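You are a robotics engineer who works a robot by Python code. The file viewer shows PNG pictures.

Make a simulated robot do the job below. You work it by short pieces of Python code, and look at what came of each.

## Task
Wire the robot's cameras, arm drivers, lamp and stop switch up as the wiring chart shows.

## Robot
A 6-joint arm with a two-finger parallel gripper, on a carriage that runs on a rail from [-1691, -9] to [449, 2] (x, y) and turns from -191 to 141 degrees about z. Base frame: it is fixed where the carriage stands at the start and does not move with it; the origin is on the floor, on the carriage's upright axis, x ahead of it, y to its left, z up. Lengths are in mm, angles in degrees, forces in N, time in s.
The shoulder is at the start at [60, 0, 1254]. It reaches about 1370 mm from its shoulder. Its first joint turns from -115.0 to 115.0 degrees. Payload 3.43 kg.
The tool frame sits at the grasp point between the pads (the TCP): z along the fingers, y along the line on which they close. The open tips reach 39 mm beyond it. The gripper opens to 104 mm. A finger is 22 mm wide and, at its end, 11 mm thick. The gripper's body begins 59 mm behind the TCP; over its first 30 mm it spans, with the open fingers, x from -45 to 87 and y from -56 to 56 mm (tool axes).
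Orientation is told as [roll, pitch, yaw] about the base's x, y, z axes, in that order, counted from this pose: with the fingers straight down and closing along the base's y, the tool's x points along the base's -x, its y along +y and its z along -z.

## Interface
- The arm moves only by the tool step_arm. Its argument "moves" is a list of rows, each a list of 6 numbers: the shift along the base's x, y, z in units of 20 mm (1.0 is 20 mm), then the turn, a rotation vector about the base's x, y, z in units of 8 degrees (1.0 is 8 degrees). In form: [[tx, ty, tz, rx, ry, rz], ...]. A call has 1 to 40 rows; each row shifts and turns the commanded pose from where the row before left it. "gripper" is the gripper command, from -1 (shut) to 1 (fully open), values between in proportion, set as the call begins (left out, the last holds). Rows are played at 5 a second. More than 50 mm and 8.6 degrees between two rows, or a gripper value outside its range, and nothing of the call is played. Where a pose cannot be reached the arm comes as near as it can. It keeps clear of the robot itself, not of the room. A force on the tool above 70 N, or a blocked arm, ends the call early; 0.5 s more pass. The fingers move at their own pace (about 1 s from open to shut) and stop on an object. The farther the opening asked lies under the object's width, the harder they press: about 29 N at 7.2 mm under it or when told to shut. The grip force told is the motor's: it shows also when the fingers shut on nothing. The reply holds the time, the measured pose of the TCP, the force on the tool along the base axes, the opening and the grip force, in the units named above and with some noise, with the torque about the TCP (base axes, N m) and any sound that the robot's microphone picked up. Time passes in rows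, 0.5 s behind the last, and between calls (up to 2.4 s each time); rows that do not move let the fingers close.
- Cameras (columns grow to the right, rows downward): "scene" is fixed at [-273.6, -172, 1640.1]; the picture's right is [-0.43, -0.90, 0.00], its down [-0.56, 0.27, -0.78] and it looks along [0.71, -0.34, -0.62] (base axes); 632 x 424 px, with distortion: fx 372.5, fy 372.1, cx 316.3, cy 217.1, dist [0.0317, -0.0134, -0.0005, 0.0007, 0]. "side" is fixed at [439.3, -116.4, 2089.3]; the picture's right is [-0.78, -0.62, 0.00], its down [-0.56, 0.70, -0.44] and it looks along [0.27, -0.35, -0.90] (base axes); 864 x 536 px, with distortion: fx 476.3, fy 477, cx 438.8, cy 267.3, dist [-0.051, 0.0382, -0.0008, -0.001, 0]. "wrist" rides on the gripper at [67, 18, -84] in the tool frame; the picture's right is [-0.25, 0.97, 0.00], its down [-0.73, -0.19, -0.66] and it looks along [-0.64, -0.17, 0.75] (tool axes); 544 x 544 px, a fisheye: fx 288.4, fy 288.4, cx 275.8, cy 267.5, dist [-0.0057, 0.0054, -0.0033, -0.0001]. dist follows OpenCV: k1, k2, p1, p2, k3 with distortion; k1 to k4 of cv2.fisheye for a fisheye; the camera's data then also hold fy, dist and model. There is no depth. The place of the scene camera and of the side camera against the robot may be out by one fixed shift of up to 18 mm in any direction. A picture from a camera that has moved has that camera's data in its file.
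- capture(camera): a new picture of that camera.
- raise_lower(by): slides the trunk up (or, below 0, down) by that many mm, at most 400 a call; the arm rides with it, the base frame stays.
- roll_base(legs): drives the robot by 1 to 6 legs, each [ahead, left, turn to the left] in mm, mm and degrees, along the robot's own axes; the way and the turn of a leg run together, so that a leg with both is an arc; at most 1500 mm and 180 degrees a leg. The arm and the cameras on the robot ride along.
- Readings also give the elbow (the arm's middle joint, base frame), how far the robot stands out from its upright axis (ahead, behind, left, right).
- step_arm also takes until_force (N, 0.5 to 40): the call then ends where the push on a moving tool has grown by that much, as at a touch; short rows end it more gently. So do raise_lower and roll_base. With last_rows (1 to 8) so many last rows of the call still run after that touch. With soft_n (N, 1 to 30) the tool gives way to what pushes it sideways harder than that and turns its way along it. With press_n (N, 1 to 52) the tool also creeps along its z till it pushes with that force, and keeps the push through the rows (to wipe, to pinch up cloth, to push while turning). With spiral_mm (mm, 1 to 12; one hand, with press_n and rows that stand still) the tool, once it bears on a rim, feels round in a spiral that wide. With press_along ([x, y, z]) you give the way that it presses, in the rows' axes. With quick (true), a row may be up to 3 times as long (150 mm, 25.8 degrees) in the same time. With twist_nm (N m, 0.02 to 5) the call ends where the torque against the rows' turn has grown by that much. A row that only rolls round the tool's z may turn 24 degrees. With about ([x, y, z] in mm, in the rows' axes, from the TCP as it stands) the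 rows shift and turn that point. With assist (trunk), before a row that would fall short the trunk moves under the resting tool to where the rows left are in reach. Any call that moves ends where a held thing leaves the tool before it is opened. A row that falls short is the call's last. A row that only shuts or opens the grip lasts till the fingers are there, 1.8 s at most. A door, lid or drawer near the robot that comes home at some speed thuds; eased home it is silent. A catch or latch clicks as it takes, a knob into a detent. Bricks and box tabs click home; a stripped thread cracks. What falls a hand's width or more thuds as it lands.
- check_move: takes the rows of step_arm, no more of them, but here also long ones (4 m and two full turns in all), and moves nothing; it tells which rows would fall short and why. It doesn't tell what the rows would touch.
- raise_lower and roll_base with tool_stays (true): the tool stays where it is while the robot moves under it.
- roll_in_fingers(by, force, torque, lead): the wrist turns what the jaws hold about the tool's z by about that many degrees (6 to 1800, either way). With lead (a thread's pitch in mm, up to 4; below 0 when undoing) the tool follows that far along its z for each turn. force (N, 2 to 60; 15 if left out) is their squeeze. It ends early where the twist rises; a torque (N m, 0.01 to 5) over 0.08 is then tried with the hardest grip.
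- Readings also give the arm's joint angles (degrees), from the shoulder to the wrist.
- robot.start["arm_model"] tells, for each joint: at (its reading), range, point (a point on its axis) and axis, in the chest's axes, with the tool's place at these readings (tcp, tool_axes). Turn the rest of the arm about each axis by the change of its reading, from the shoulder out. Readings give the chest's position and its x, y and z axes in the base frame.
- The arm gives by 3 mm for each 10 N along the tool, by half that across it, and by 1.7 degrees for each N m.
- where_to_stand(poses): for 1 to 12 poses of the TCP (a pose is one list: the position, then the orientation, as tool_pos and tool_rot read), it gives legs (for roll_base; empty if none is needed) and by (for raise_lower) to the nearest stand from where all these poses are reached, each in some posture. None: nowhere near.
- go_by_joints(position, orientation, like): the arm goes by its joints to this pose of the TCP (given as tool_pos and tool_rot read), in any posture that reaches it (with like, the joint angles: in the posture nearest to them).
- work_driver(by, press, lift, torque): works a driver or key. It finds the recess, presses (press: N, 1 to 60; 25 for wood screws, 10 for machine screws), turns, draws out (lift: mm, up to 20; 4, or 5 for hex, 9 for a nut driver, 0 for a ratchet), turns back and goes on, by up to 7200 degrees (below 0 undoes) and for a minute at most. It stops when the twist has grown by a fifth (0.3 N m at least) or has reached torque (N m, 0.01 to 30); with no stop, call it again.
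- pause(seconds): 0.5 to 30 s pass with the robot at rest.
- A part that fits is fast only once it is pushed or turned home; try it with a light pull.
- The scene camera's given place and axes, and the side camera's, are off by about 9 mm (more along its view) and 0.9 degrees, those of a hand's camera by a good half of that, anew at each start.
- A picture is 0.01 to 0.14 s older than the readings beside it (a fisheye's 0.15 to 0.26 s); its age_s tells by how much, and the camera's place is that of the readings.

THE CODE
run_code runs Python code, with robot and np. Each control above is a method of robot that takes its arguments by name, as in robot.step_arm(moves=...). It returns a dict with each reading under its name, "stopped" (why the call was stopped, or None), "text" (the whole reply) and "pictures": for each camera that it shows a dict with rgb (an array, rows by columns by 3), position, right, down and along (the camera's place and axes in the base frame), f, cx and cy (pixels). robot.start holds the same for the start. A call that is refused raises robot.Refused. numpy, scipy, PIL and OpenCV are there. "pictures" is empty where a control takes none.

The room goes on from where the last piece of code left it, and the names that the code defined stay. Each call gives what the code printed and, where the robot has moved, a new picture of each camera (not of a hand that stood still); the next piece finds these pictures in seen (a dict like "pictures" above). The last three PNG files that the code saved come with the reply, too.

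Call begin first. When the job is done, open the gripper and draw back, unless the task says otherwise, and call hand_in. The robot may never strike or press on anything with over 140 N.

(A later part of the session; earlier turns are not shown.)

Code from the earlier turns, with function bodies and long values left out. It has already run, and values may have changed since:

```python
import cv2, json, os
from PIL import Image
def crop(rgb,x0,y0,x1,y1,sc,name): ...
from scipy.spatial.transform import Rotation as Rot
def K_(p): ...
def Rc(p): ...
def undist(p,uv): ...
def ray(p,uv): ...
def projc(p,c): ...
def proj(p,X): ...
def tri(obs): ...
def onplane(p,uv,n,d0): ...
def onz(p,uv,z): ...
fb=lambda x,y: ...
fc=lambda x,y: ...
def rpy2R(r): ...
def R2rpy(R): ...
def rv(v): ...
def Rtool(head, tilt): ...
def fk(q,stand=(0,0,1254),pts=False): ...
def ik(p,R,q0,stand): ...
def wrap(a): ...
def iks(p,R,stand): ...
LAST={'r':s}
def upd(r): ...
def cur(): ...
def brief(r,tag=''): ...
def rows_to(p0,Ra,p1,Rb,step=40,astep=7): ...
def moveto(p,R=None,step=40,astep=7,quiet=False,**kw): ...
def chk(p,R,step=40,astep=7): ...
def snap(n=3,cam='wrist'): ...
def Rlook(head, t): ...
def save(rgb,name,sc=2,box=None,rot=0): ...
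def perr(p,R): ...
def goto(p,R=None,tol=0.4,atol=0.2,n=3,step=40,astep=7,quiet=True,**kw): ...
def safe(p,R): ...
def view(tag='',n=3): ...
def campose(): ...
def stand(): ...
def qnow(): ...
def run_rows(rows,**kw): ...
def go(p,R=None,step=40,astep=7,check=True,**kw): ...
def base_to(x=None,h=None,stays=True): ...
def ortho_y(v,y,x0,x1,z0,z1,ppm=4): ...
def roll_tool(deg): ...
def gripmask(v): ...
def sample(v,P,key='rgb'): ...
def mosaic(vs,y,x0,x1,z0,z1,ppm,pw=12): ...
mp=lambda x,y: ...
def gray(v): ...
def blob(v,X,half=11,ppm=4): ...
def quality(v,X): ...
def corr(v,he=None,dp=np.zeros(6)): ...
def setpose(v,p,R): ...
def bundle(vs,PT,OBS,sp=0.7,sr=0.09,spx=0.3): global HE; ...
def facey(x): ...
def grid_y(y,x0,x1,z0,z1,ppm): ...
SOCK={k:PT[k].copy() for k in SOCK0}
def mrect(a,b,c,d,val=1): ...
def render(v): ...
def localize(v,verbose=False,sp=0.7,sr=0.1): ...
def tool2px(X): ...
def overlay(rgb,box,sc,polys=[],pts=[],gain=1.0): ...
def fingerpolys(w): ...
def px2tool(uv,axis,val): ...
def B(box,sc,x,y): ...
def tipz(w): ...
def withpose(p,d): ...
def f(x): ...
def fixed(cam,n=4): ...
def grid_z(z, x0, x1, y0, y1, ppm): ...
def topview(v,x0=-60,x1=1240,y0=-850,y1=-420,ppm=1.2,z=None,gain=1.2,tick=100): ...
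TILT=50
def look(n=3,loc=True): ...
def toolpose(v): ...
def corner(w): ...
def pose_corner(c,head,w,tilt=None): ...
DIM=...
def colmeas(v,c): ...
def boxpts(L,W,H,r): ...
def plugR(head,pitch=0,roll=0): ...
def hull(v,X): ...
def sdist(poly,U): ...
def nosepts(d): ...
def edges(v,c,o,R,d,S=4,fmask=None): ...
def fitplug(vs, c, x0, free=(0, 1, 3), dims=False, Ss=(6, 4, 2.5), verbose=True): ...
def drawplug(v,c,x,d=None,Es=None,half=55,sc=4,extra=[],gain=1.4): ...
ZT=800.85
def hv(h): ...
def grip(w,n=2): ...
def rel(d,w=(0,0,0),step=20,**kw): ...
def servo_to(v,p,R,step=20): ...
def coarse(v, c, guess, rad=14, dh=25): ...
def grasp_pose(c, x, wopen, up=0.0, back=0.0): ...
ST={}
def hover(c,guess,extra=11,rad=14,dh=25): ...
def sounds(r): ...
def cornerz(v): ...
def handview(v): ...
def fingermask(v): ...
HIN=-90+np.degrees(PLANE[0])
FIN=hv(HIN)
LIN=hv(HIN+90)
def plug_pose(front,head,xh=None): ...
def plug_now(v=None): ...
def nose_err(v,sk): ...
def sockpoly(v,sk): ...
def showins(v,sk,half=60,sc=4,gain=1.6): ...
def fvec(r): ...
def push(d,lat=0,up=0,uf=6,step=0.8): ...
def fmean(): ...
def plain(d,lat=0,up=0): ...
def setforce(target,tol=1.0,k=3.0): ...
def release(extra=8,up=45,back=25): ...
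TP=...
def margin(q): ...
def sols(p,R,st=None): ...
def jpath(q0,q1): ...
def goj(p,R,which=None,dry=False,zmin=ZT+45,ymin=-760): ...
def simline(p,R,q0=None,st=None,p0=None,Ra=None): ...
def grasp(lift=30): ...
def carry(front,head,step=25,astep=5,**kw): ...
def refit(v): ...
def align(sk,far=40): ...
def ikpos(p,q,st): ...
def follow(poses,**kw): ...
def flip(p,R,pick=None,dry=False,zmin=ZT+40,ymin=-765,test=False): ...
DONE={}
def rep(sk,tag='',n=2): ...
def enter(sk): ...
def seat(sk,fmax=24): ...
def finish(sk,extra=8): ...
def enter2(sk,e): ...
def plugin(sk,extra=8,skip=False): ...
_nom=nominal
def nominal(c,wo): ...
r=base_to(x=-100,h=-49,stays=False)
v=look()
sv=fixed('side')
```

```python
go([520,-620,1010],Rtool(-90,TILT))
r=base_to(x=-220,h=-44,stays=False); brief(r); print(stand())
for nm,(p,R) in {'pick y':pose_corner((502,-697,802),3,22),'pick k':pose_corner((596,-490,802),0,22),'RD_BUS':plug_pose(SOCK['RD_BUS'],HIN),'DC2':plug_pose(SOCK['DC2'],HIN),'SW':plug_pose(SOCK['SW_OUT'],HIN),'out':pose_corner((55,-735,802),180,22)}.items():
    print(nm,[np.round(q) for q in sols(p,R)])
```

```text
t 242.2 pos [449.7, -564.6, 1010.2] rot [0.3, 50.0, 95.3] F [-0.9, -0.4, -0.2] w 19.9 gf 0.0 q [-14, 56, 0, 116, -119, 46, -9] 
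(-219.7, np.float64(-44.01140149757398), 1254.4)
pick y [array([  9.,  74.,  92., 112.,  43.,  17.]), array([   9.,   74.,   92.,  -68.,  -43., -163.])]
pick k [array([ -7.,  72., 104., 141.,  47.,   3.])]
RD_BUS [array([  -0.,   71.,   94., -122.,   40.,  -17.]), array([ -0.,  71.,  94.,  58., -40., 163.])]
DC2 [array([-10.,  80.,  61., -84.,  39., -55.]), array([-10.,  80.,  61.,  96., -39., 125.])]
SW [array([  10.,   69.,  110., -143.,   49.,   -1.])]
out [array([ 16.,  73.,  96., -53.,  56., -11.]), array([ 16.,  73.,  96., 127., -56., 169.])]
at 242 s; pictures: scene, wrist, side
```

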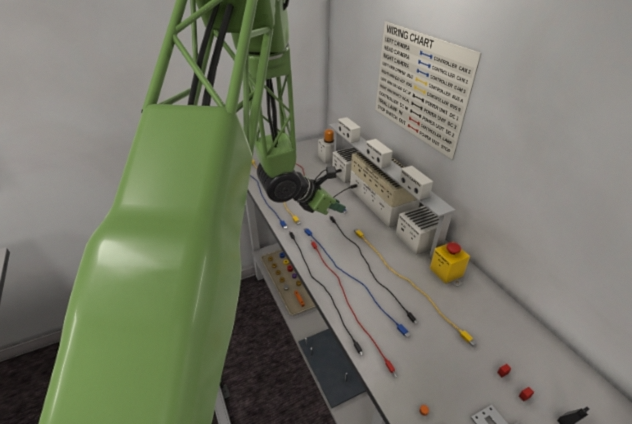

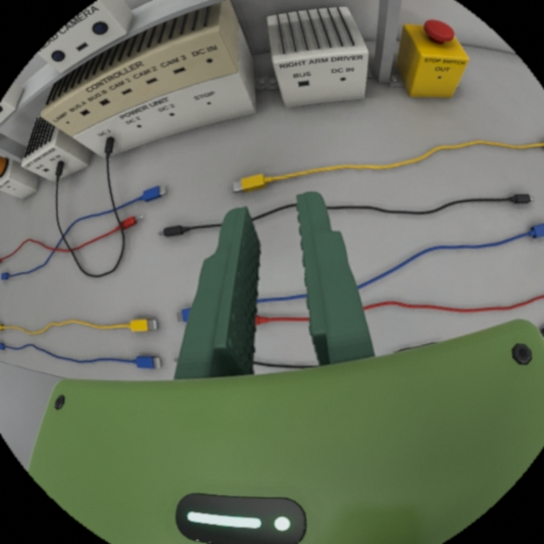

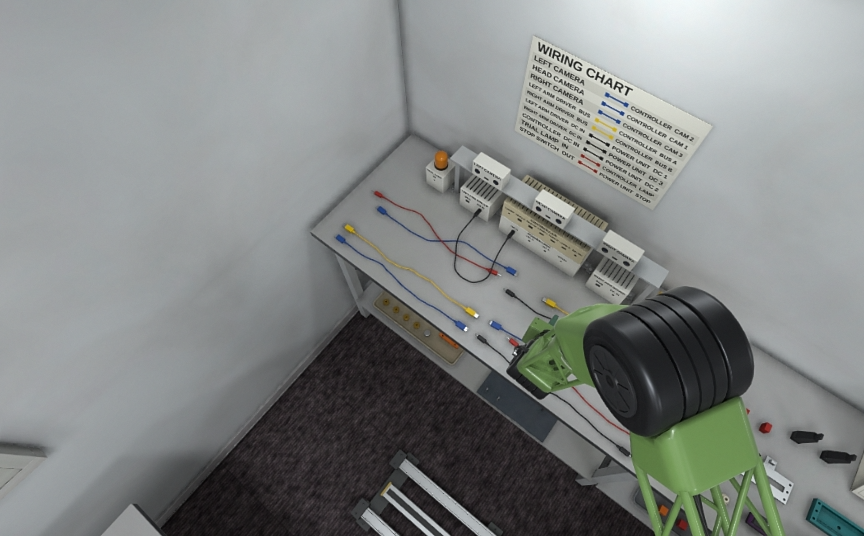

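```python
neg=lambda ss:[q for q in ss if q[4]<0][0]
pos=lambda ss:[q for q in ss if q[4]>0][0]
p,R=pose_corner((490,-690,880),3,22); flip(p,R,pick=neg)
x=hover('y',(520,-696,3)); os.rename('a.png','b.png')
grasp()
```

```text
flip [ -14.   56.  116. -119.   46.   -9.] -> [   9.   68.   97.  -69.  -43. -161.] j1 -14.0 9.0 min z 880.0 min y -750.0 max x 536.0
 t 247.1 pos [479.0, -689.1, 904.7] rot [0.2, 50.2, -176.8] F [0.0, -1.0, 0.0] w 19.9 gf 0.1 q [9, 68, 0, 97, -69, -43, -162] 
fit y [ 520.36 -694.82  807.15    4.84    0.      0.  ] {} n [83] med 0.04
fit y [ 520.7  -695.32  807.15    4.97    0.      0.  ] {} n [91] med 0.11
 t 250.0 pos [486.9, -697.4, 844.7] rot [-0.2, 49.8, -175.3] F [-0.2, 0.4, 0.1] w 24.9 gf 0.0 q [9, 73, 0, 92, -71, -43, -162] 
err [0.17 1.7  0.  ] cz [5.7 6.2]
touch True cz [-0.25 -1.26] err fwd/lat -1.14 1.15 [-0.2, 0.7, -0.1]
shut w 15.3 gf 28.8 cz [0.04 0.8 ] xh [ 27.14   0.62 -18.09   0.     0.     0.  ]
lifted [ 27.13   0.54 -18.09   0.     0.     0.  ] 15.3 [0.0, -0.1, -0.1] []
at 259 s; pictures: scene, wrist, side, b.png, a.png
```

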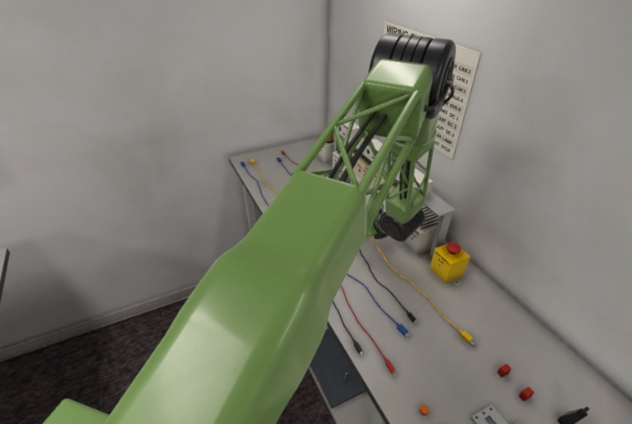

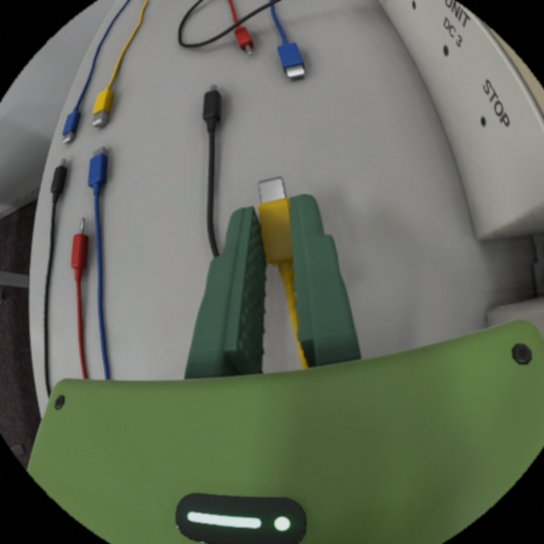

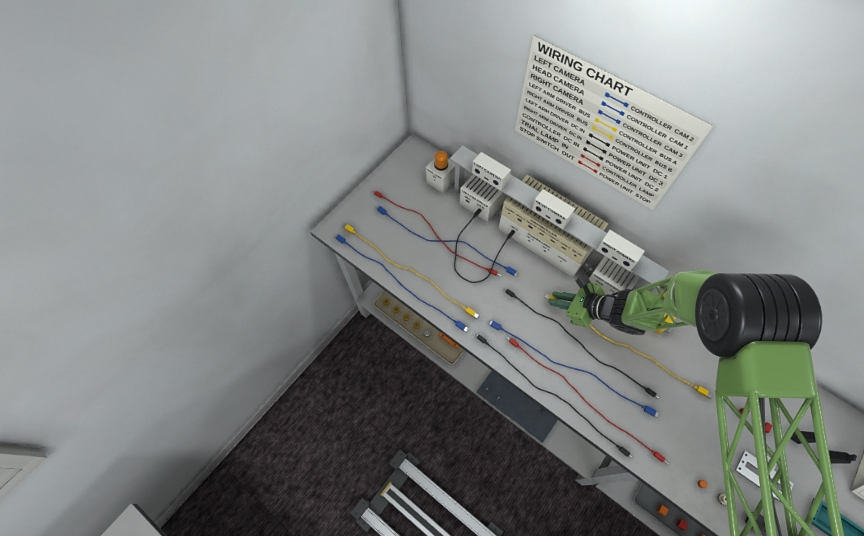

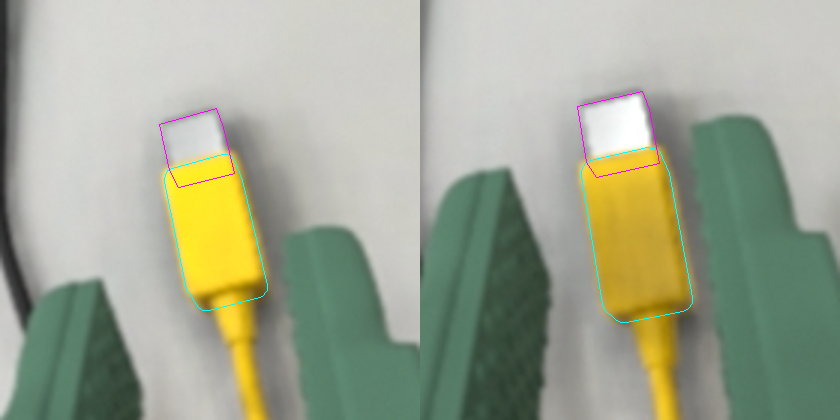

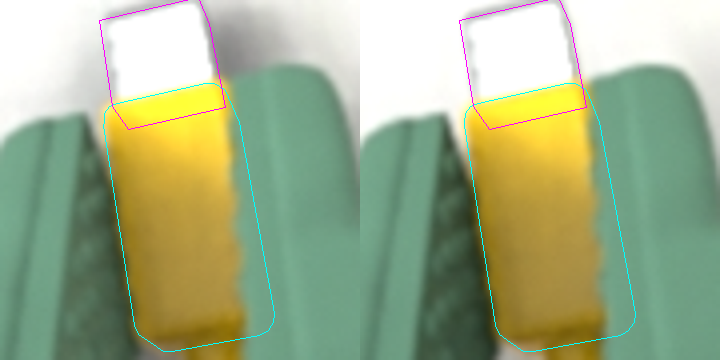

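```python
DIM['y'].update(W=14.8,H=12.8,r=1.6,L=27.4)
ST['xh'][1]=0.15; ST['xh0']=ST['xh'].copy()
carry((520,-680,870),4)
p,R=plug_pose((470,-720,880),-88); flip(p,R,pick=pos)
align('RD_BUS'); os.rename('a.png','b.png')
plugin('RD_BUS')
```

```text
flip [   8.   69.   96.  -70.  -43. -161.] -> [  -7.   68.   99. -119.   43.  -15.] j1 -7.0 8.0 min z 863.0 min y -754.0 max x 551.0
 t 265.0 pos [467.6, -691.1, 898.0] rot [-0.2, 50.3, 91.6] F [-0.4, 0.2, -0.4] w 15.3 gf 28.6 q [-7, 68, 0, 100, -119, 43, -14] 
in hand [-0.36 -0.39] w 15.3
40 51 [-38.53   1.62   4.47] [0.35 0.23 0.17]
14 48 [-13.54  -0.77  -0.28] [-0.35 -0.04  0.19] [0.4 0.1 0.1]
7 49 [-8.03 -0.02  0.66] [ 0.12 -0.21 -0.41] [-0.  -0.5 -0.1]
4 47 [-5.01  0.49 -0.33] [-0.32  0.03  0.09] [-0.1  0.4 -0.3]
near e [-2.87 -0.46  0.62] F [-0.1  0.7 -0.9] n 45 
near e [-0.28  0.45  0.67] F [-0.4 -0.3  0.1] n 47 stop
near e [-1.2   0.15 -0.84] F [ 0.   0.  -1.1] n 46 
near e [-0.38 -0.24  0.53] F [-0.7 -0.5  1.4] n 46 stop
enter e [1.79 0.23 0.53] F [-3.8 -0.4  2.2] n 42 
seat e [4.25 0.24 0.6 ] F [-4.1 -2.2  0.1] n 41 
seat e [6.1  0.13 0.63] F [-10.1   1.9  -3.2] n 37 
seat e [6.77 0.01 0.59] F [-11.2   1.3  -1.4] n 36 
seat e [ 9.51 -0.03  0.55] F [-10.    0.3   1. ] n 37  heard: snap
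seat e [10.91 -0.06  0.56] F [-12.2  -0.3   0.9] n 36 
body gap 0.09 ['heard: snap']
pull e [10.93 -0.07  0.57] F [ 2.1 -1.8  2.5] n 37 
open 22.9 [ 0.61  0.9  -0.3 ] []
[-0.9   0.01 -0.4 ] []
RD_BUS left with gap 0.54 lat 0.47 head 2.1
at 301 s; pictures: scene, wrist, side, b.png, a.png
```

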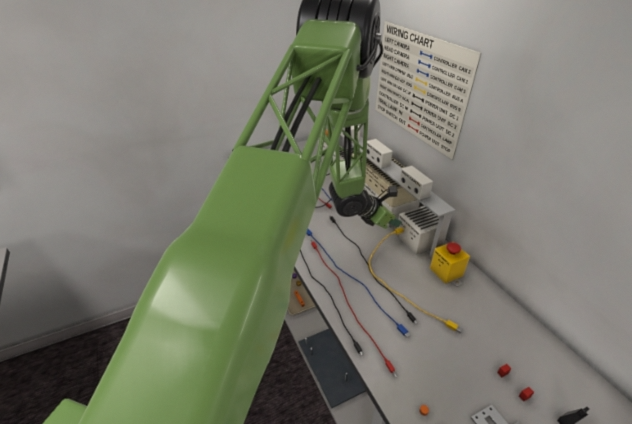

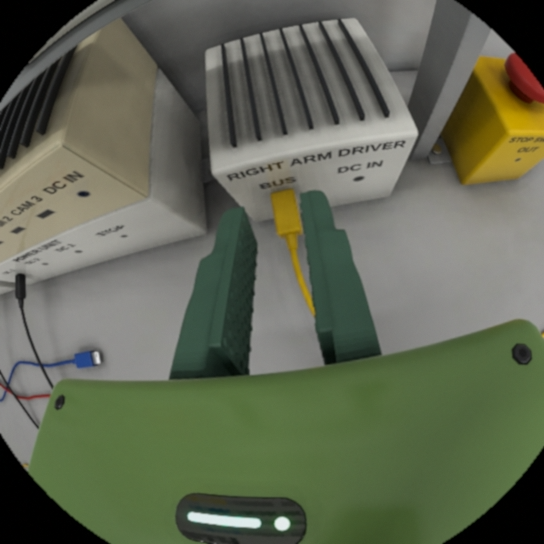

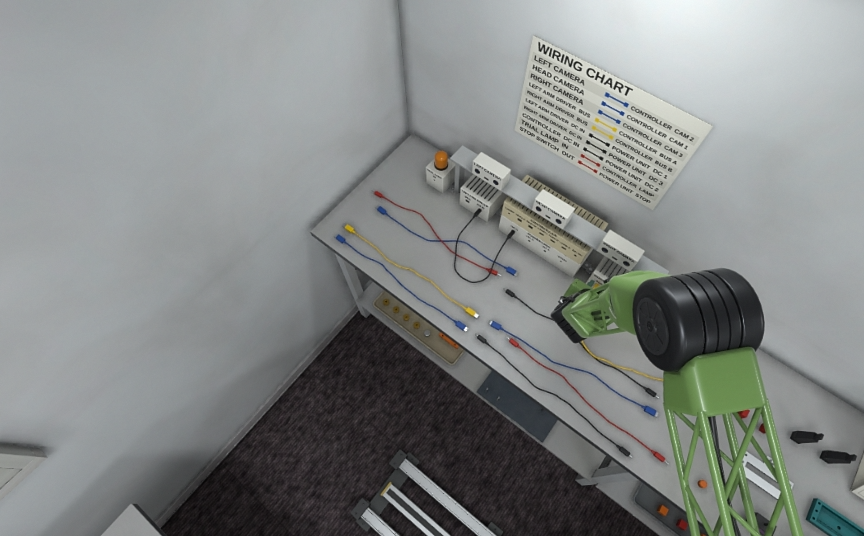

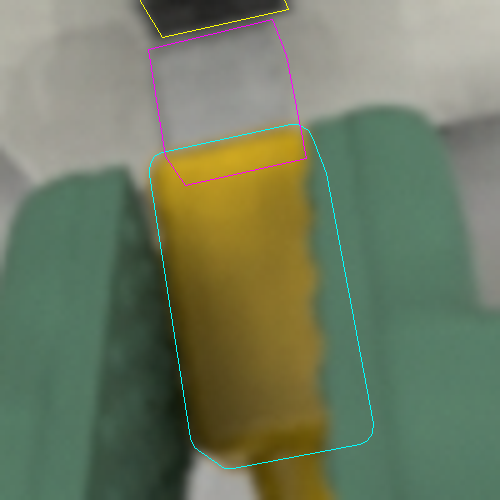

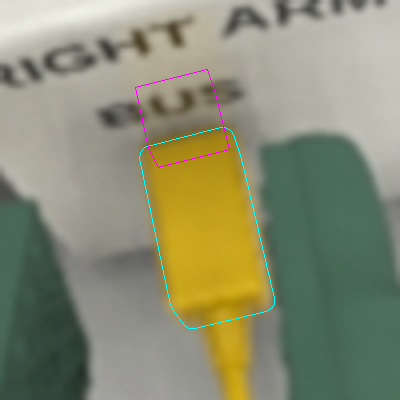

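```python
def nominal(c,wo):
    x=_nom(c,wo); x[2]-=0.55; x[1]=0.15; return x
def grasp(lift=30):
    c,x,v,wo=ST['c'],ST['x'],ST['v'],ST['wo']
    p,R=grasp_pose(c,x,wo,5); servo_to(v,p,R,8); v=look(2,False); x,_,_=fitplug([v],c,x,verbose=False)
    p,R=grasp_pose(c,x,wo,3); d=p-toolpose(v)[0]; d[2]=0
    if np.linalg.norm(d)>0.6: rel(d*0.7)
    r=upd(robot.step_arm(moves=[[0,0,-0.04,0,0,0]]*13,until_force=2.5))
    v=look(2,False); cz=cornerz(v); x,_,_=fitplug([v],c,x,verbose=False); p,R=grasp_pose(c,x,wo,0); d=p-toolpose(v)[0]; d[2]=0
    f=hv(x[3]); print('touch',bool(r['stopped']),'cz',np.round(cz,2),'err fwd/lat',(d@f).round(2),(d@hv(x[3]+90)).round(2))
    if abs(np.mean(cz))>1.8: ST['v']=v; raise RuntimeError('touch at odd height')
    if np.linalg.norm(d)>1.5: rel(d*0.7)
    r=upd(robot.step_arm(moves=[[0]*6]*3,gripper=-1)); vg=look(4,False); czg=cornerz(dict(vg,w=wo))
    x0=nominal(c,wo); x0[2]-=0.2+0.25*np.mean(czg)
    xa,_,_=fitplug([handview(vg)],c,x0,free=(0,1),Ss=(4,2.5,2),verbose=False)
    print('shut w',vg['w'],'gf',LAST['r']['grasp_force'],'cz',np.round(czg,2),'xh',xa[:3])
    rel([0,0,lift],step=10); vl=look(4,False); xb,_,_=fitplug([handview(vl)],c,xa,free=(0,1),Ss=(3,2),verbose=False); print('lifted',xb[:3],vl['w'],LAST['r']['ft_force'],sounds(LAST['r']))
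    ST['xh0']=xb.copy(); xb[1]=0.15; ST['xh']=xb; ST['vl']=vl
    Image.fromarray(drawplug(handview(vl),c,xb,half=50,sc=3,gain=1.6)).save('g.png')
    if abs(vl['w']-{'k':12,'r':11.5,'y':15.3,'b':16}[c])>1.2: raise RuntimeError('odd width')
def survey(x,y=-600,z=1040,name='s.png',x0=None,x1=None,ppm=1.5):
    p,R=np.array([x,y,z],float),Rtool(-90,TILT); go(p,R,gripper=1.0); v=look(2); ST['sv']=v
    Image.fromarray(topview(v,x-380 if x0 is None else x0,x+380 if x1 is None else x1,-830,-430,ppm,tick=50,gain=1.3)).save(name)
go([430,-620,960]); sv=fixed('side',2)
for nm,(p,R) in {'pick':pose_corner((614,-652,802),0,22),'hov':pose_corner((580,-652,835),0,22),'DC3':plug_pose(SOCK['DC3'],HIN),'pickr':pose_corner((520,-536,802),0,22),'STOP':plug_pose(SOCK['PU_STOP'],HIN)}.items():
    print(nm,[np.round(q) for q in sols(p,R)])
p,R=pose_corner((590,-652,880),0,22); flip(p,R,pick=neg)
x=hover('k',(630,-652,0))
```

```text
pick [array([  1.,  75.,  86., 120.,  39.,  21.]), array([   1.,   75.,   86.,  -60.,  -39., -159.])]
hov [array([  2.,  72.,  92., 121.,  40.,  18.]), array([   2.,   72.,   92.,  -59.,  -40., -162.])]
DC3 [array([ -8.,  77.,  70., -93.,  38., -45.]), array([ -8.,  77.,  70.,  87., -38., 135.])]
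pickr [array([ -1.,  72., 108., 136.,  50.,   0.])]
STOP [array([  -6.,   75.,   78., -103.,   38.,  -35.]), array([ -6.,  75.,  78.,  77., -38., 145.])]
flip [ -10.   61.  111. -119.   46.   -9.] -> [   2.   69.   93.  -61.  -39. -159.] j1 -10.0 2.0 min z 880.0 min y -709.0 max x 636.0
 t 306.9 pos [580.7, -653.2, 903.2] rot [0.2, 49.5, -179.6] F [1.0, -0.1, -0.4] w 22.9 gf 0.0 q [2, 69, 0, 92, -62, -38, -158] 
fit k [ 628.4  -651.42  806.5    -0.59    0.      0.  ] {} n [70] med 0.23
fit k [ 627.64 -651.19  806.5    -0.36    0.      0.  ] {} n [76] med 0.23
 t 309.8 pos [595.5, -649.5, 841.8] rot [-0.2, 50.2, 179.6] F [0.6, -0.2, -0.4] w 22.9 gf 0.0 q [1, 74, 0, 89, -59, -39, -160]
at 310 s; pictures: scene, wrist, side, a.png
```

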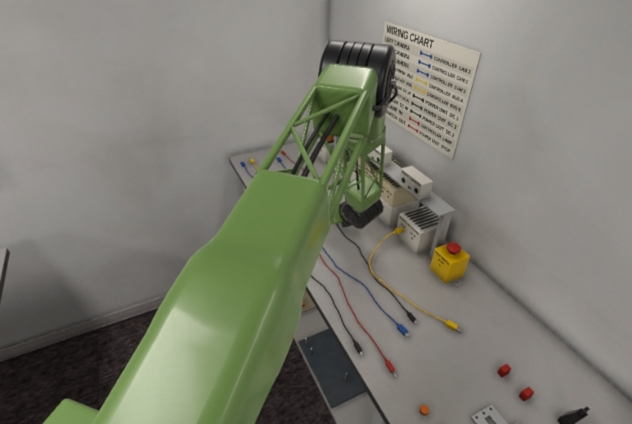

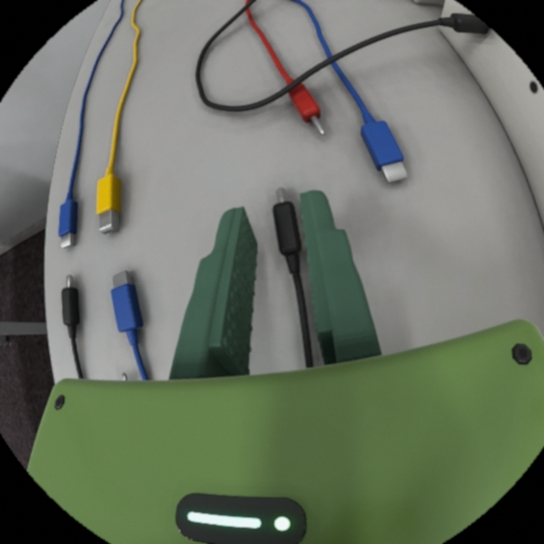

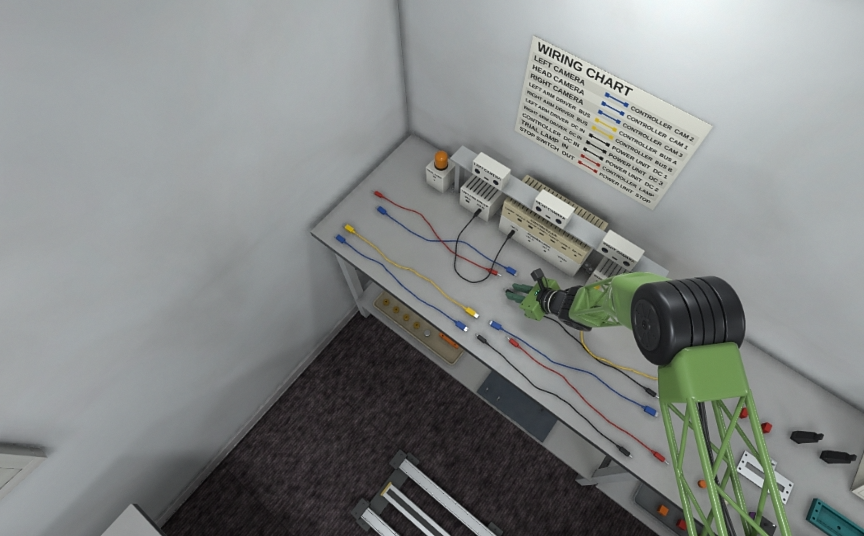

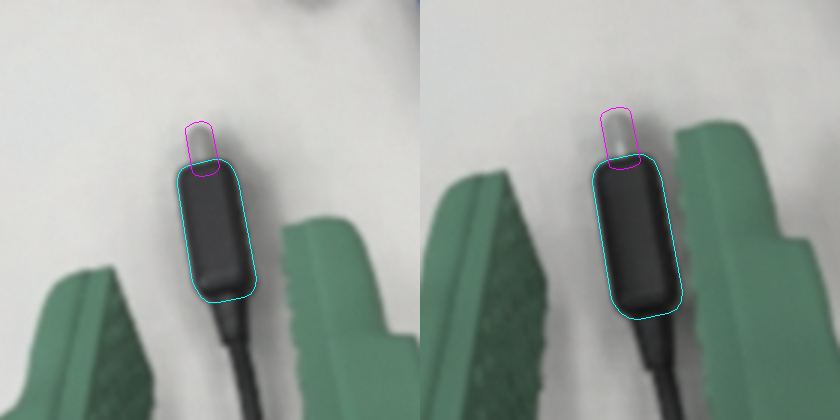

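```python
def align(sk,far=40):
    NL=DIM[ST['c']]['NL']; carry(SOCK[sk]-FIN*(NL+far)+[0,0,4],HIN)
    v=look(); xb=refit(v)
    if np.abs(xb[:2]-ST['xh0'][:2]).max()>0.8: ST['v']=v; Image.fromarray(showins(v,sk,sc=5,half=50)).save('a.png'); raise RuntimeError('plug moved in hand')
    for gap,gn in ((14,1),(7,0.7),(4,0.6)):
        if v['nloc']<8: ST['v']=v; raise RuntimeError('not localised')
        p,R=plug_pose(SOCK[sk]-FIN*(NL+gap),HIN); p0,Ra=toolpose(v); d=p-p0; w=np.degrees(Rot.from_matrix(R@Ra.T).as_rotvec())
        if np.linalg.norm(w)<0.45: w*=0
        d=FIN*(d@FIN)+gn*(d-FIN*(d@FIN))
        rel(d,w*0.7,step=8); v=look(2)
    print('aligned',v['nloc'],*nose_err(v,sk),np.round(fvec(LAST['r']),1))
    ST['v']=v
grasp()
carry((628,-655,870),0)
p,R=plug_pose((612,-720,880),-88); flip(p,R,pick=pos)
align('DC3'); plugin('DC3')
```

```text
touch True cz [-1.13 -0.44] err fwd/lat -0.85 0.76
shut w 12.2 gf 28.8 cz [-1.06 -0.37] xh [ 26.34   0.17 -18.48]
lifted [ 26.29   0.11 -18.48] 12.2 [-0.2, -0.6, -0.4] []
flip [   1.   70.   89.  -62.  -37. -156.] -> [-12.  72.  81. -98.  40. -36.] j1 -12.0 1.0 min z 864.0 min y -751.0 max x 666.0
!! time: 321.4
tool_pos: [605.7, -673.0, 892.2]
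tool_rot: [-1.4, 27.1, 138.4]
ft_force: [1.2, 0.4, 0.0]
torque: [-0.01, -0.02, -0.04]
grip_width: 12.2
grasp_force: 29.7
joint angles: [-5.1, 67.8, 0.0, 85.1, -68.7, -0.1, -108.8]
elbow: [336.1, -454.7, 1471.5]
out of reach, approached as far as the arm can: row 9 (row 9: the arm can't take that pose from this posture; short by 1.0 mm and 3.0 degrees)
joints allow a turn about the tool's z of: [360.0, -150.0]
trunk travel left (down, up): [-869.0, 121.0]
robot x, y, heading: [-217.6, -1.1, -43.8]
stands out: [1102.0, 1311.0, 725.0, 1284.0]
chest position: [-221.1, -1.5, 1255.3]
chest axes: [[0.7193, -0.6947, 0.0], [0.6947, 0.7193, -0.0001], [0.0, 0.0001, 1.0]]
Traceback (most recent call last):
  File "code47", line 16, in <module>
    p,R=plug_pose((612,-720,880),-88); flip(p,R,pick=pos)
                                       ~~~~^^^^^^^^^^^^^^
  File "code38", line 21, in flip
    follow(poses); brief(LAST['r'])
    ~~~~~~^^^^^^^
  File "code37", line 15, in follow
    return run_rows(rows+[[0]*6],**kw)
  File "code10", line 10, in run_rows
    print('!!',r['text']); raise RuntimeError('move stopped')
                           ^^^^^^^^^^^^^^^^^^^^^^^^^^^^^^^^^^
RuntimeError: move stopped
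at 321 s; pictures: scene, wrist, side, g.png
```

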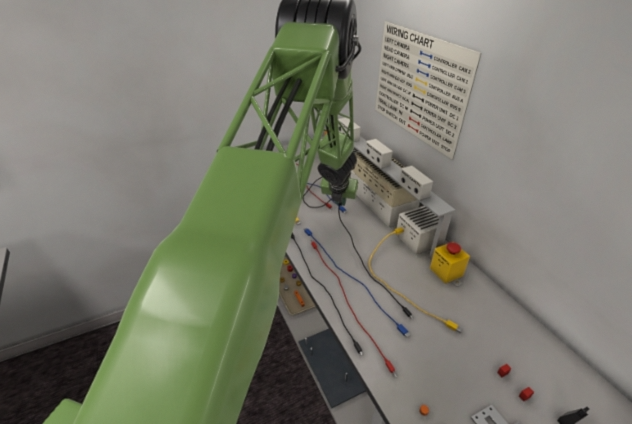

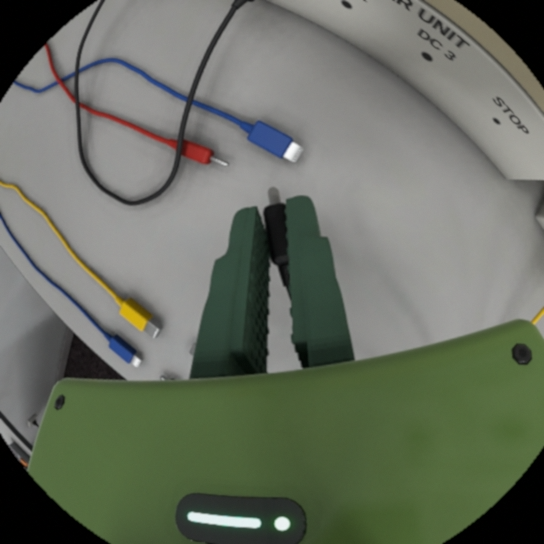

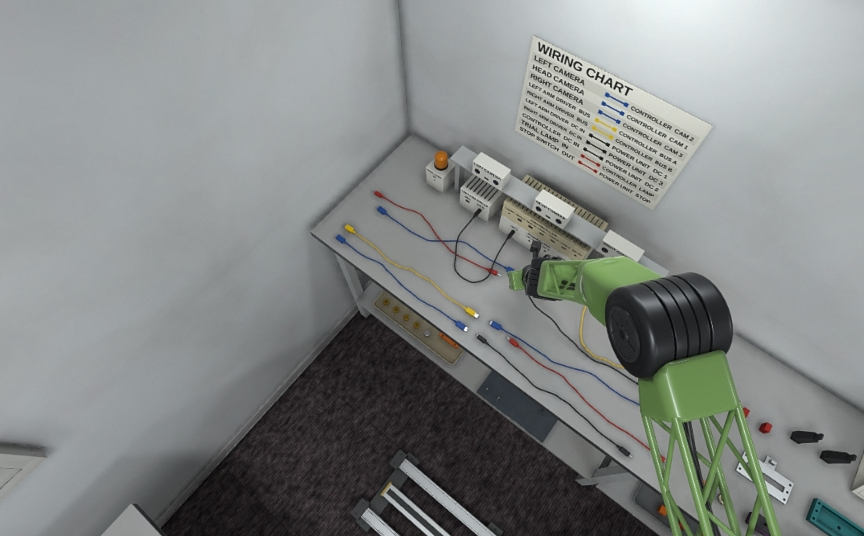

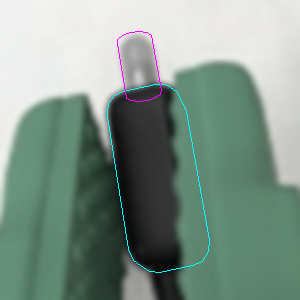

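```python
def jrows(qs):
    st=stand(); rows=[]; a,b=fk(qs[0],st)
    for q in qs[1:]:
        p,R=fk(q,st); rows+=rows_to(a,b,p,R,45,8.5); a,b=p,R
    return [list(map(float,x)) for x in rows]
def short(r): return any('out of reach' in k for k in r)
def unbend(sg):
    for i in range(4):
        q=qnow()
        if q[4]*sg>7: return
        q2=q.copy(); q2[4]+=sg*7.5; q3=q2.copy(); q3[4]+=sg*6
        r=upd(robot.step_arm(moves=jrows([q,q2,q3])+[[0]*6])); brief(r,'unbend')
        if r['stopped']: raise RuntimeError(r['text'])
    if qnow()[4]*sg<7: raise RuntimeError('wrist stays on its side')
def flip(p,R,pick,zmin=ZT+40,ymin=-765,dry=False):
    st=stand(); p=np.array(p,float); q1=pick(sols(p,R)); sg=np.sign(q1[4])
    for att in range(3):
        q0=qnow(); p0=fk(q0,st)[0]
        def at(t): return ikpos(p0+(p-p0)*t,q0+(q1-q0)*t,st)
        Q=np.array([at(t) for t in np.linspace(0,1,21)]); X=np.array([TP@fk(q,st)[1].T+fk(q,st)[0] for q in Q])
        if att==0: print('flip',np.round(q0),'->',np.round(q1),'min z',X[...,2].min().round(),'min y',X[...,1].min().round())
        if dry: return
        if X[...,2].min()<zmin or X[...,1].min()<ymin or X[...,0].max()>1195 or np.abs(Q[:,0]).max()>21: raise RuntimeError('path unsafe %s'%Q[:,0].round())
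        n=int(max(1,np.ceil(max(np.abs(q1-q0)[3:].max()/8,np.linalg.norm(p-p0)/30)))); ts=np.linspace(0,1,n+1)
        if q0[4]*sg<0:
            ta=max(0,(q0[4]+sg*4)/(q0[4]-q1[4])); qs=[at(t) for t in ts[ts<ta]]+[at(ta)]
            if len(qs)>1: r=upd(robot.step_arm(moves=jrows(qs)[:39]+[[0]*6]))
            else: r=LAST['r']
            if r['stopped']: raise RuntimeError(r['text'])
            unbend(sg); continue
        run_rows(jrows([at(t) for t in ts])+[[0]*6]); break
    d,w=perr(p,R)
    if np.linalg.norm(d)>5 or np.linalg.norm(w)>1.5: go(p,R)
    brief(LAST['r'])
unbend(1)
p,R=plug_pose((612,-720,880),-88); flip(p,R,pick=pos)
align('DC3'); plugin('DC3')
```

```text
unbend t 322.5 pos [563.3, -696.8, 890.8] rot [11.2, 22.7, 138.1] F [0.3, -0.3, 0.3] w 12.2 gf 28.6 q [-5, 68, 0, 85, -68, 14, -110] 
flip [  -5.   68.   85.  -68.   14. -110.] -> [-12.  72.  81. -98.  40. -36.] min z 864.0 min y -751.0
 t 325.0 pos [610.7, -695.6, 898.0] rot [-0.1, 50.1, 91.8] F [0.5, 0.5, -0.3] w 12.2 gf 28.5 q [-12, 72, 0, 81, -98, 40, -36] 
in hand [-0.05  0.18] w 12.2
aligned 86 [-4.58 -0.04  0.38] [-0.13  0.01 -0.01] [ 0.7 -0.7  0. ]
near e [-1.01  0.03  0.29] F [-1.3  0.3 -0.8] n 84 
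enter e [ 1.91 -0.22  0.44] F [-3.5  1.5  0.9] n 86 
seat e [ 3.61 -0.14  0.48] F [-6.9 -0.5 -0.2] n 77 
seat e [ 5.04 -0.12  0.5 ] F [-11.2  -1.4  -0.8] n 80 
seat e [ 8.14 -0.11  0.46] F [-9.8 -0.9  2.6] n 71  heard: snap
seat e [ 9.13 -0.09  0.43] F [-10.5  -2.2   0.3] n 68 
seat e [ 9.13 -0.07  0.42] F [-18.4  -2.7   0.4] n 71 
body gap 0.37 ['heard: snap']
pull e [ 9.12 -0.11  0.49] F [2.1 1.5 3. ] n 70 
open 20.0 [-0.7  0.5  0.1] []
[ 0.6 -0.6  0.7] []
DC3 left with gap 0.19 lat 0.17 head 0.6
at 354 s; pictures: scene, wrist, side, a.png
```

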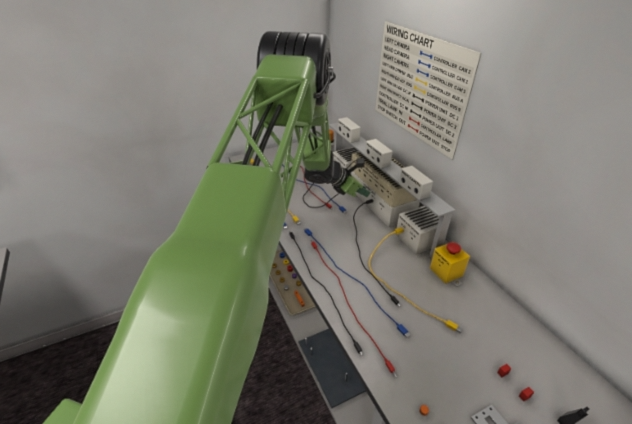

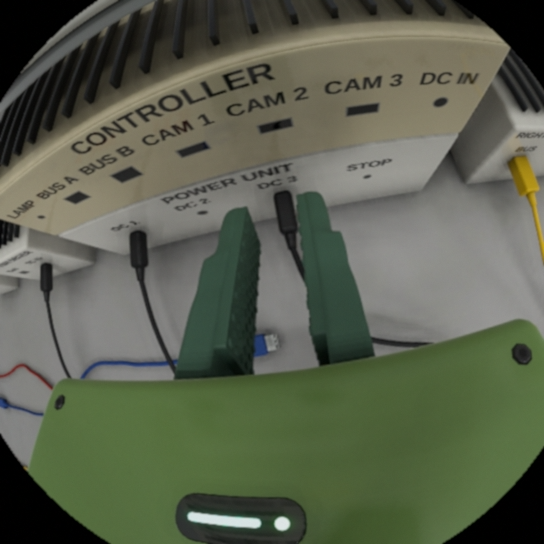

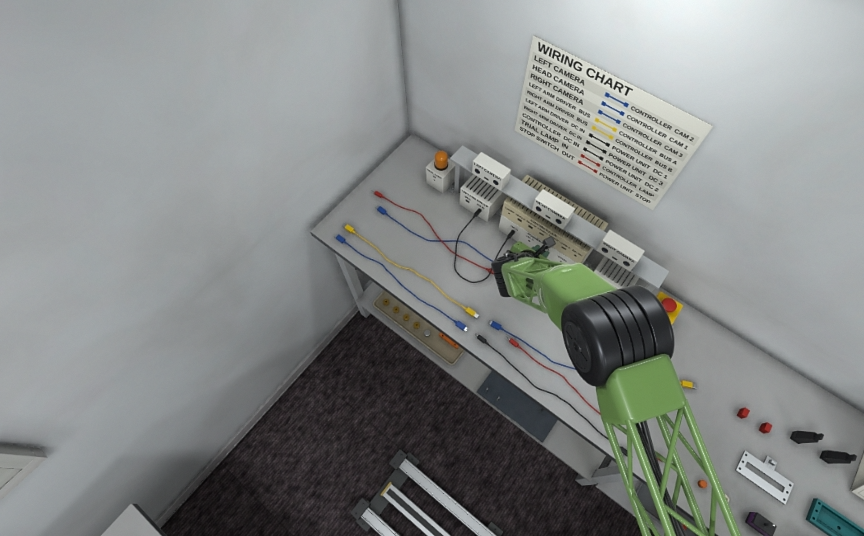

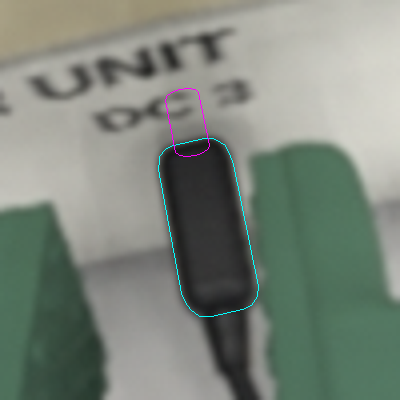

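```python
def nominal(c,wo):
    x=_nom(c,wo); x[2]-=0.8; x[1]=0.15; return x
go([590,-660,960]); go([560,-540,990])
p,R=pose_corner((560,-545,950),3,22); flip(p,R,pick=pos)
x=hover('b',(605,-546,3))
```

```text
flip [-20.  61. 102. -99.  45. -23.] -> [ -2.  61. 108. 126.  42.  12.] min z 943.0 min y -643.0
 t 369.1 pos [551.7, -543.9, 972.9] rot [0.2, 49.8, -176.9] F [0.2, 0.5, -0.4] w 20.0 gf 0.0 q [-2, 60, 0, 108, 127, 42, 12] 
fit b [ 605.26 -543.92  805.6     7.14    0.      0.  ] {} n [79] med 0.13
fit b [ 604.2  -543.19  805.6     7.48    0.      0.  ] {} n [93] med 0.08
 t 372.4 pos [572.8, -547.4, 840.8] rot [-0.1, 50.3, -173.0] F [0.3, 0.6, 0.5] w 26.1 gf 0.1 q [-2, 72, 0, 99, 125, 45, 10]
at 372 s; pictures: scene, wrist, side, a.png
```

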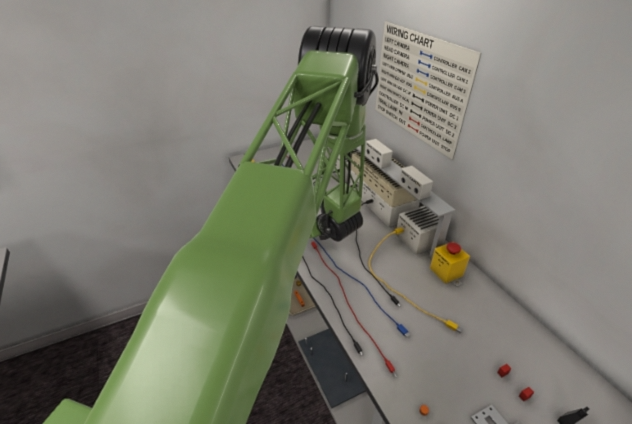

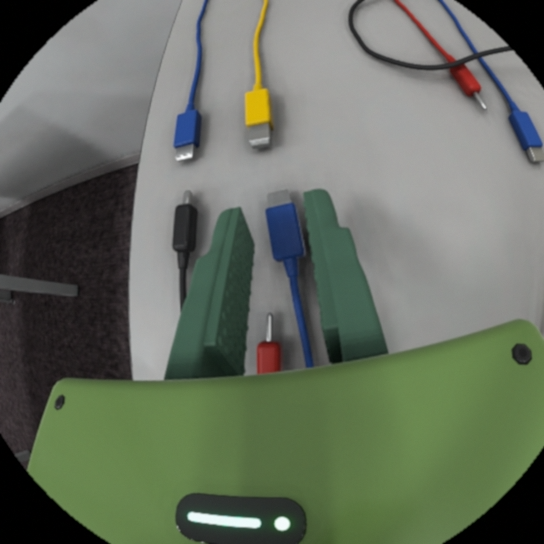

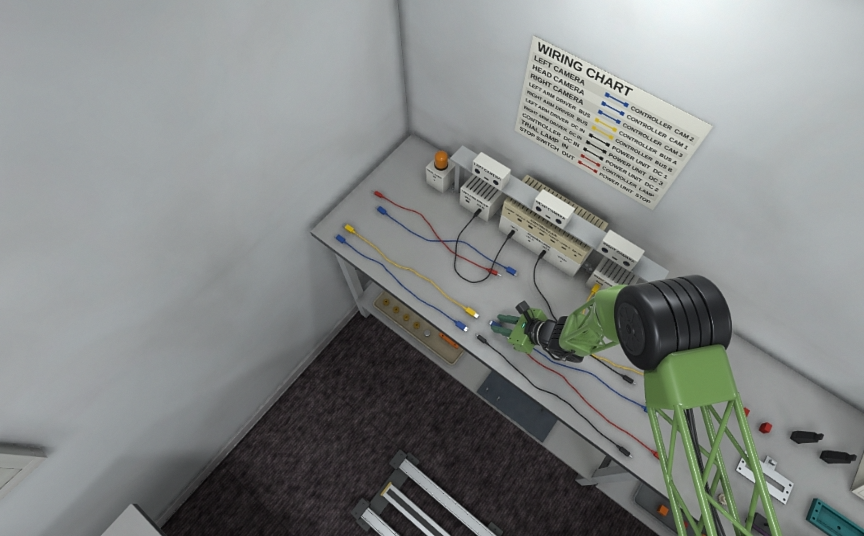

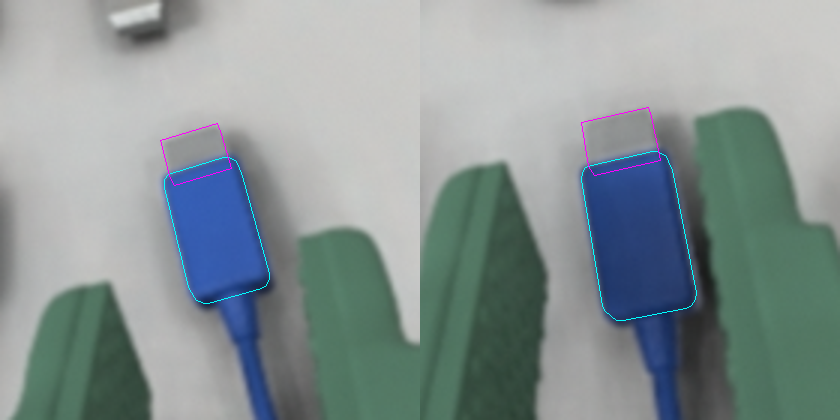

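```python
def putdown(front,head,travel=12):
    c=ST['c']; carry((front[0],front[1],ZT+DIM[c]['H']/2+travel),head,step=15)
    carry((front[0],front[1],ZT+DIM[c]['H']/2+4),head,step=6)
    r=upd(robot.step_arm(moves=[[0,0,-0.04,0,0,0]]*10,until_force=2.5)); print('down',bool(r['stopped']),plug_now()[0])
    rel([0,0,1.6]); grip(LAST['r']['grip_width']+7,3); rel([0,0,28],step=8); print(sounds(LAST['r']))
grasp(12)
putdown((604,-572),3)
x=hover('r',(536,-536,1))
```

```text
touch True cz [1.33 1.2 ] err fwd/lat 0.33 -0.06
shut w 16.5 gf 29.0 cz [1.28 1.24] xh [ 26.49   0.34 -20.6 ]
lifted [ 26.51   0.35 -20.6 ] 15.7 [-0.5, -0.6, -0.6] []
down True [ 605.77 -572.    804.2 ]
[]
fit r [ 536.71 -534.99  806.4    -3.03    0.      0.  ] {} n [68] med 0.09
fit r [ 537.29 -536.1   806.4    -2.57    0.      0.  ] {} n [80] med 0.2
 t 389.8 pos [504.8, -534.6, 840.4] rot [-0.3, 49.9, 176.5] F [0.7, 0.8, 0.0] w 22.9 gf 0.0 q [-1, 70, 0, 110, 140, 50, 0]
at 390 s; pictures: scene, wrist, side, g.png, a.png
```

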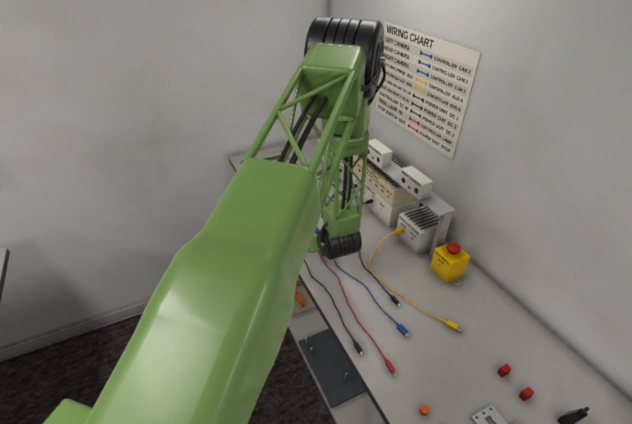

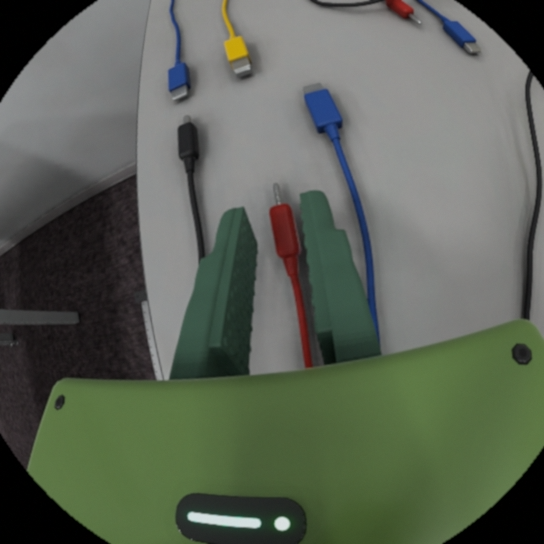

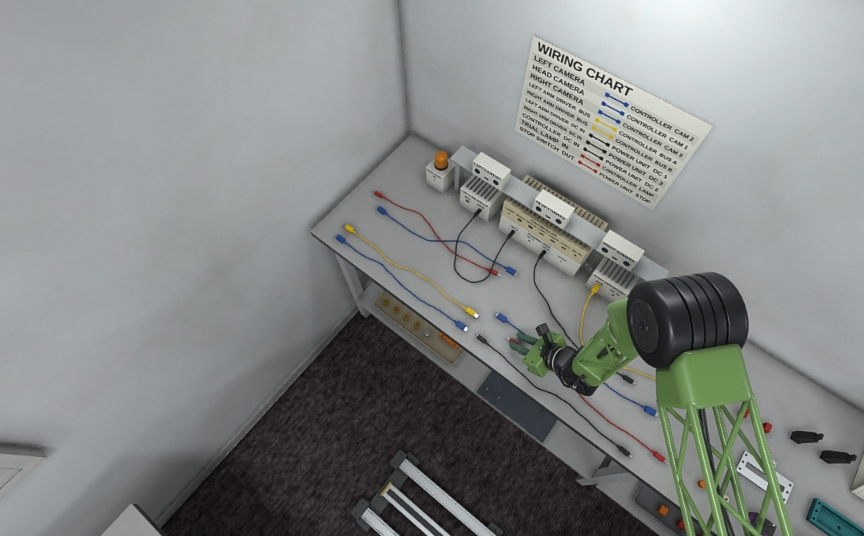

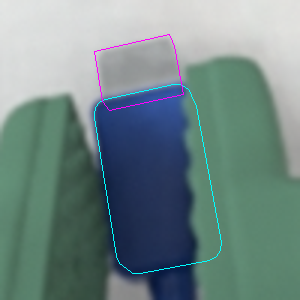

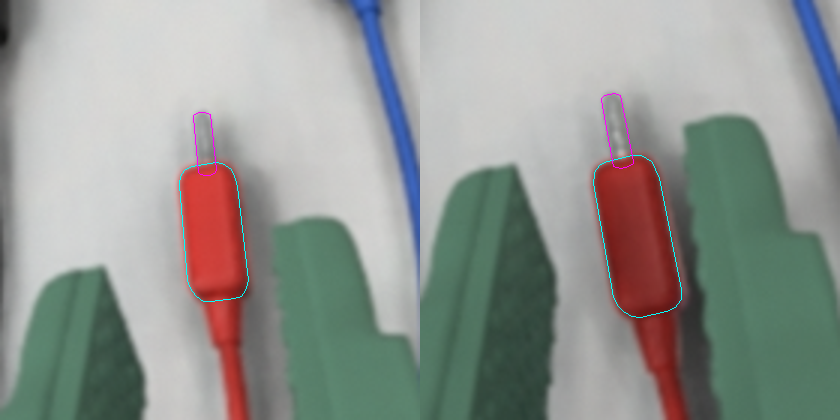

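```python
grasp()
carry((545,-570,880),0)
p,R=plug_pose((556,-715,885),-88); flip(p,R,pick=neg)
align('PU_STOP'); plugin('PU_STOP')
```

```text
touch True cz [-0.33 -0.02] err fwd/lat -0.57 -0.75
shut w 12.2 gf 28.8 cz [-0.21  0.11] xh [ 26.51   0.61 -18.94]
lifted [ 26.46   0.55 -18.94] 12.2 [-0.1, -0.4, -0.7] []
flip [  1.  66. 107. 131.  46.   6.] -> [-10.  69.  89.  74. -40. 153.] min z 873.0 min y -745.0
unbend t 401.9 pos [493.8, -653.6, 898.4] rot [8.6, 17.3, 138.9] F [1.0, 0.1, -0.1] w 12.2 gf 28.7 q [-4, 64, 0, 96, 110, -9, 70] 
 t 404.5 pos [555.3, -689.5, 902.0] rot [0.6, 50.0, 92.7] F [0.1, 0.5, -0.8] w 12.2 gf 28.9 q [-10, 70, 0, 89, 74, -41, 153] 
in hand [-0.12 -0.08] w 12.2
aligned 72 [-3.42 -0.04  0.24] [-0.09 -0.23 -0.  ] [0.8 0.1 0.2]
near e [-1.56  0.21  0.22] F [-0.5  0.6  0.5] n 68 
enter e [ 2.41 -0.29  0.23] F [-2.6  1.7 -0.3] n 64 
seat e [ 6.39 -0.2   0.23] F [-3.2  1.6 -0.5] n 61 
seat e [ 7.69 -0.19  0.26] F [-6.   0.8 -2.5] n 58 
seat e [ 8.79 -0.17  0.23] F [-11.1   0.9   1.5] n 58 
seat e [11.78 -0.14  0.21] F [-6.9  2.7 -0.7] n 55  heard: snap
seat e [13.06 -0.13  0.21] F [-10.6  -0.9   2.4] n 55 
seat e [13.03 -0.1   0.17] F [-14.7  -0.9  -0.8] n 55 
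body gap -0.03 ['heard: snap']
pull e [13.05 -0.11  0.25] F [ 1.3  3.2 -2.9] n 51 
open 19.9 [ 0.1 -0.1  0.4] []
[ 0.21  1.2  -0.2 ] []
PU_STOP left with gap 0.42 lat 0.07 head -0.8
at 438 s; pictures: scene, wrist, side, g.png, a.png
```

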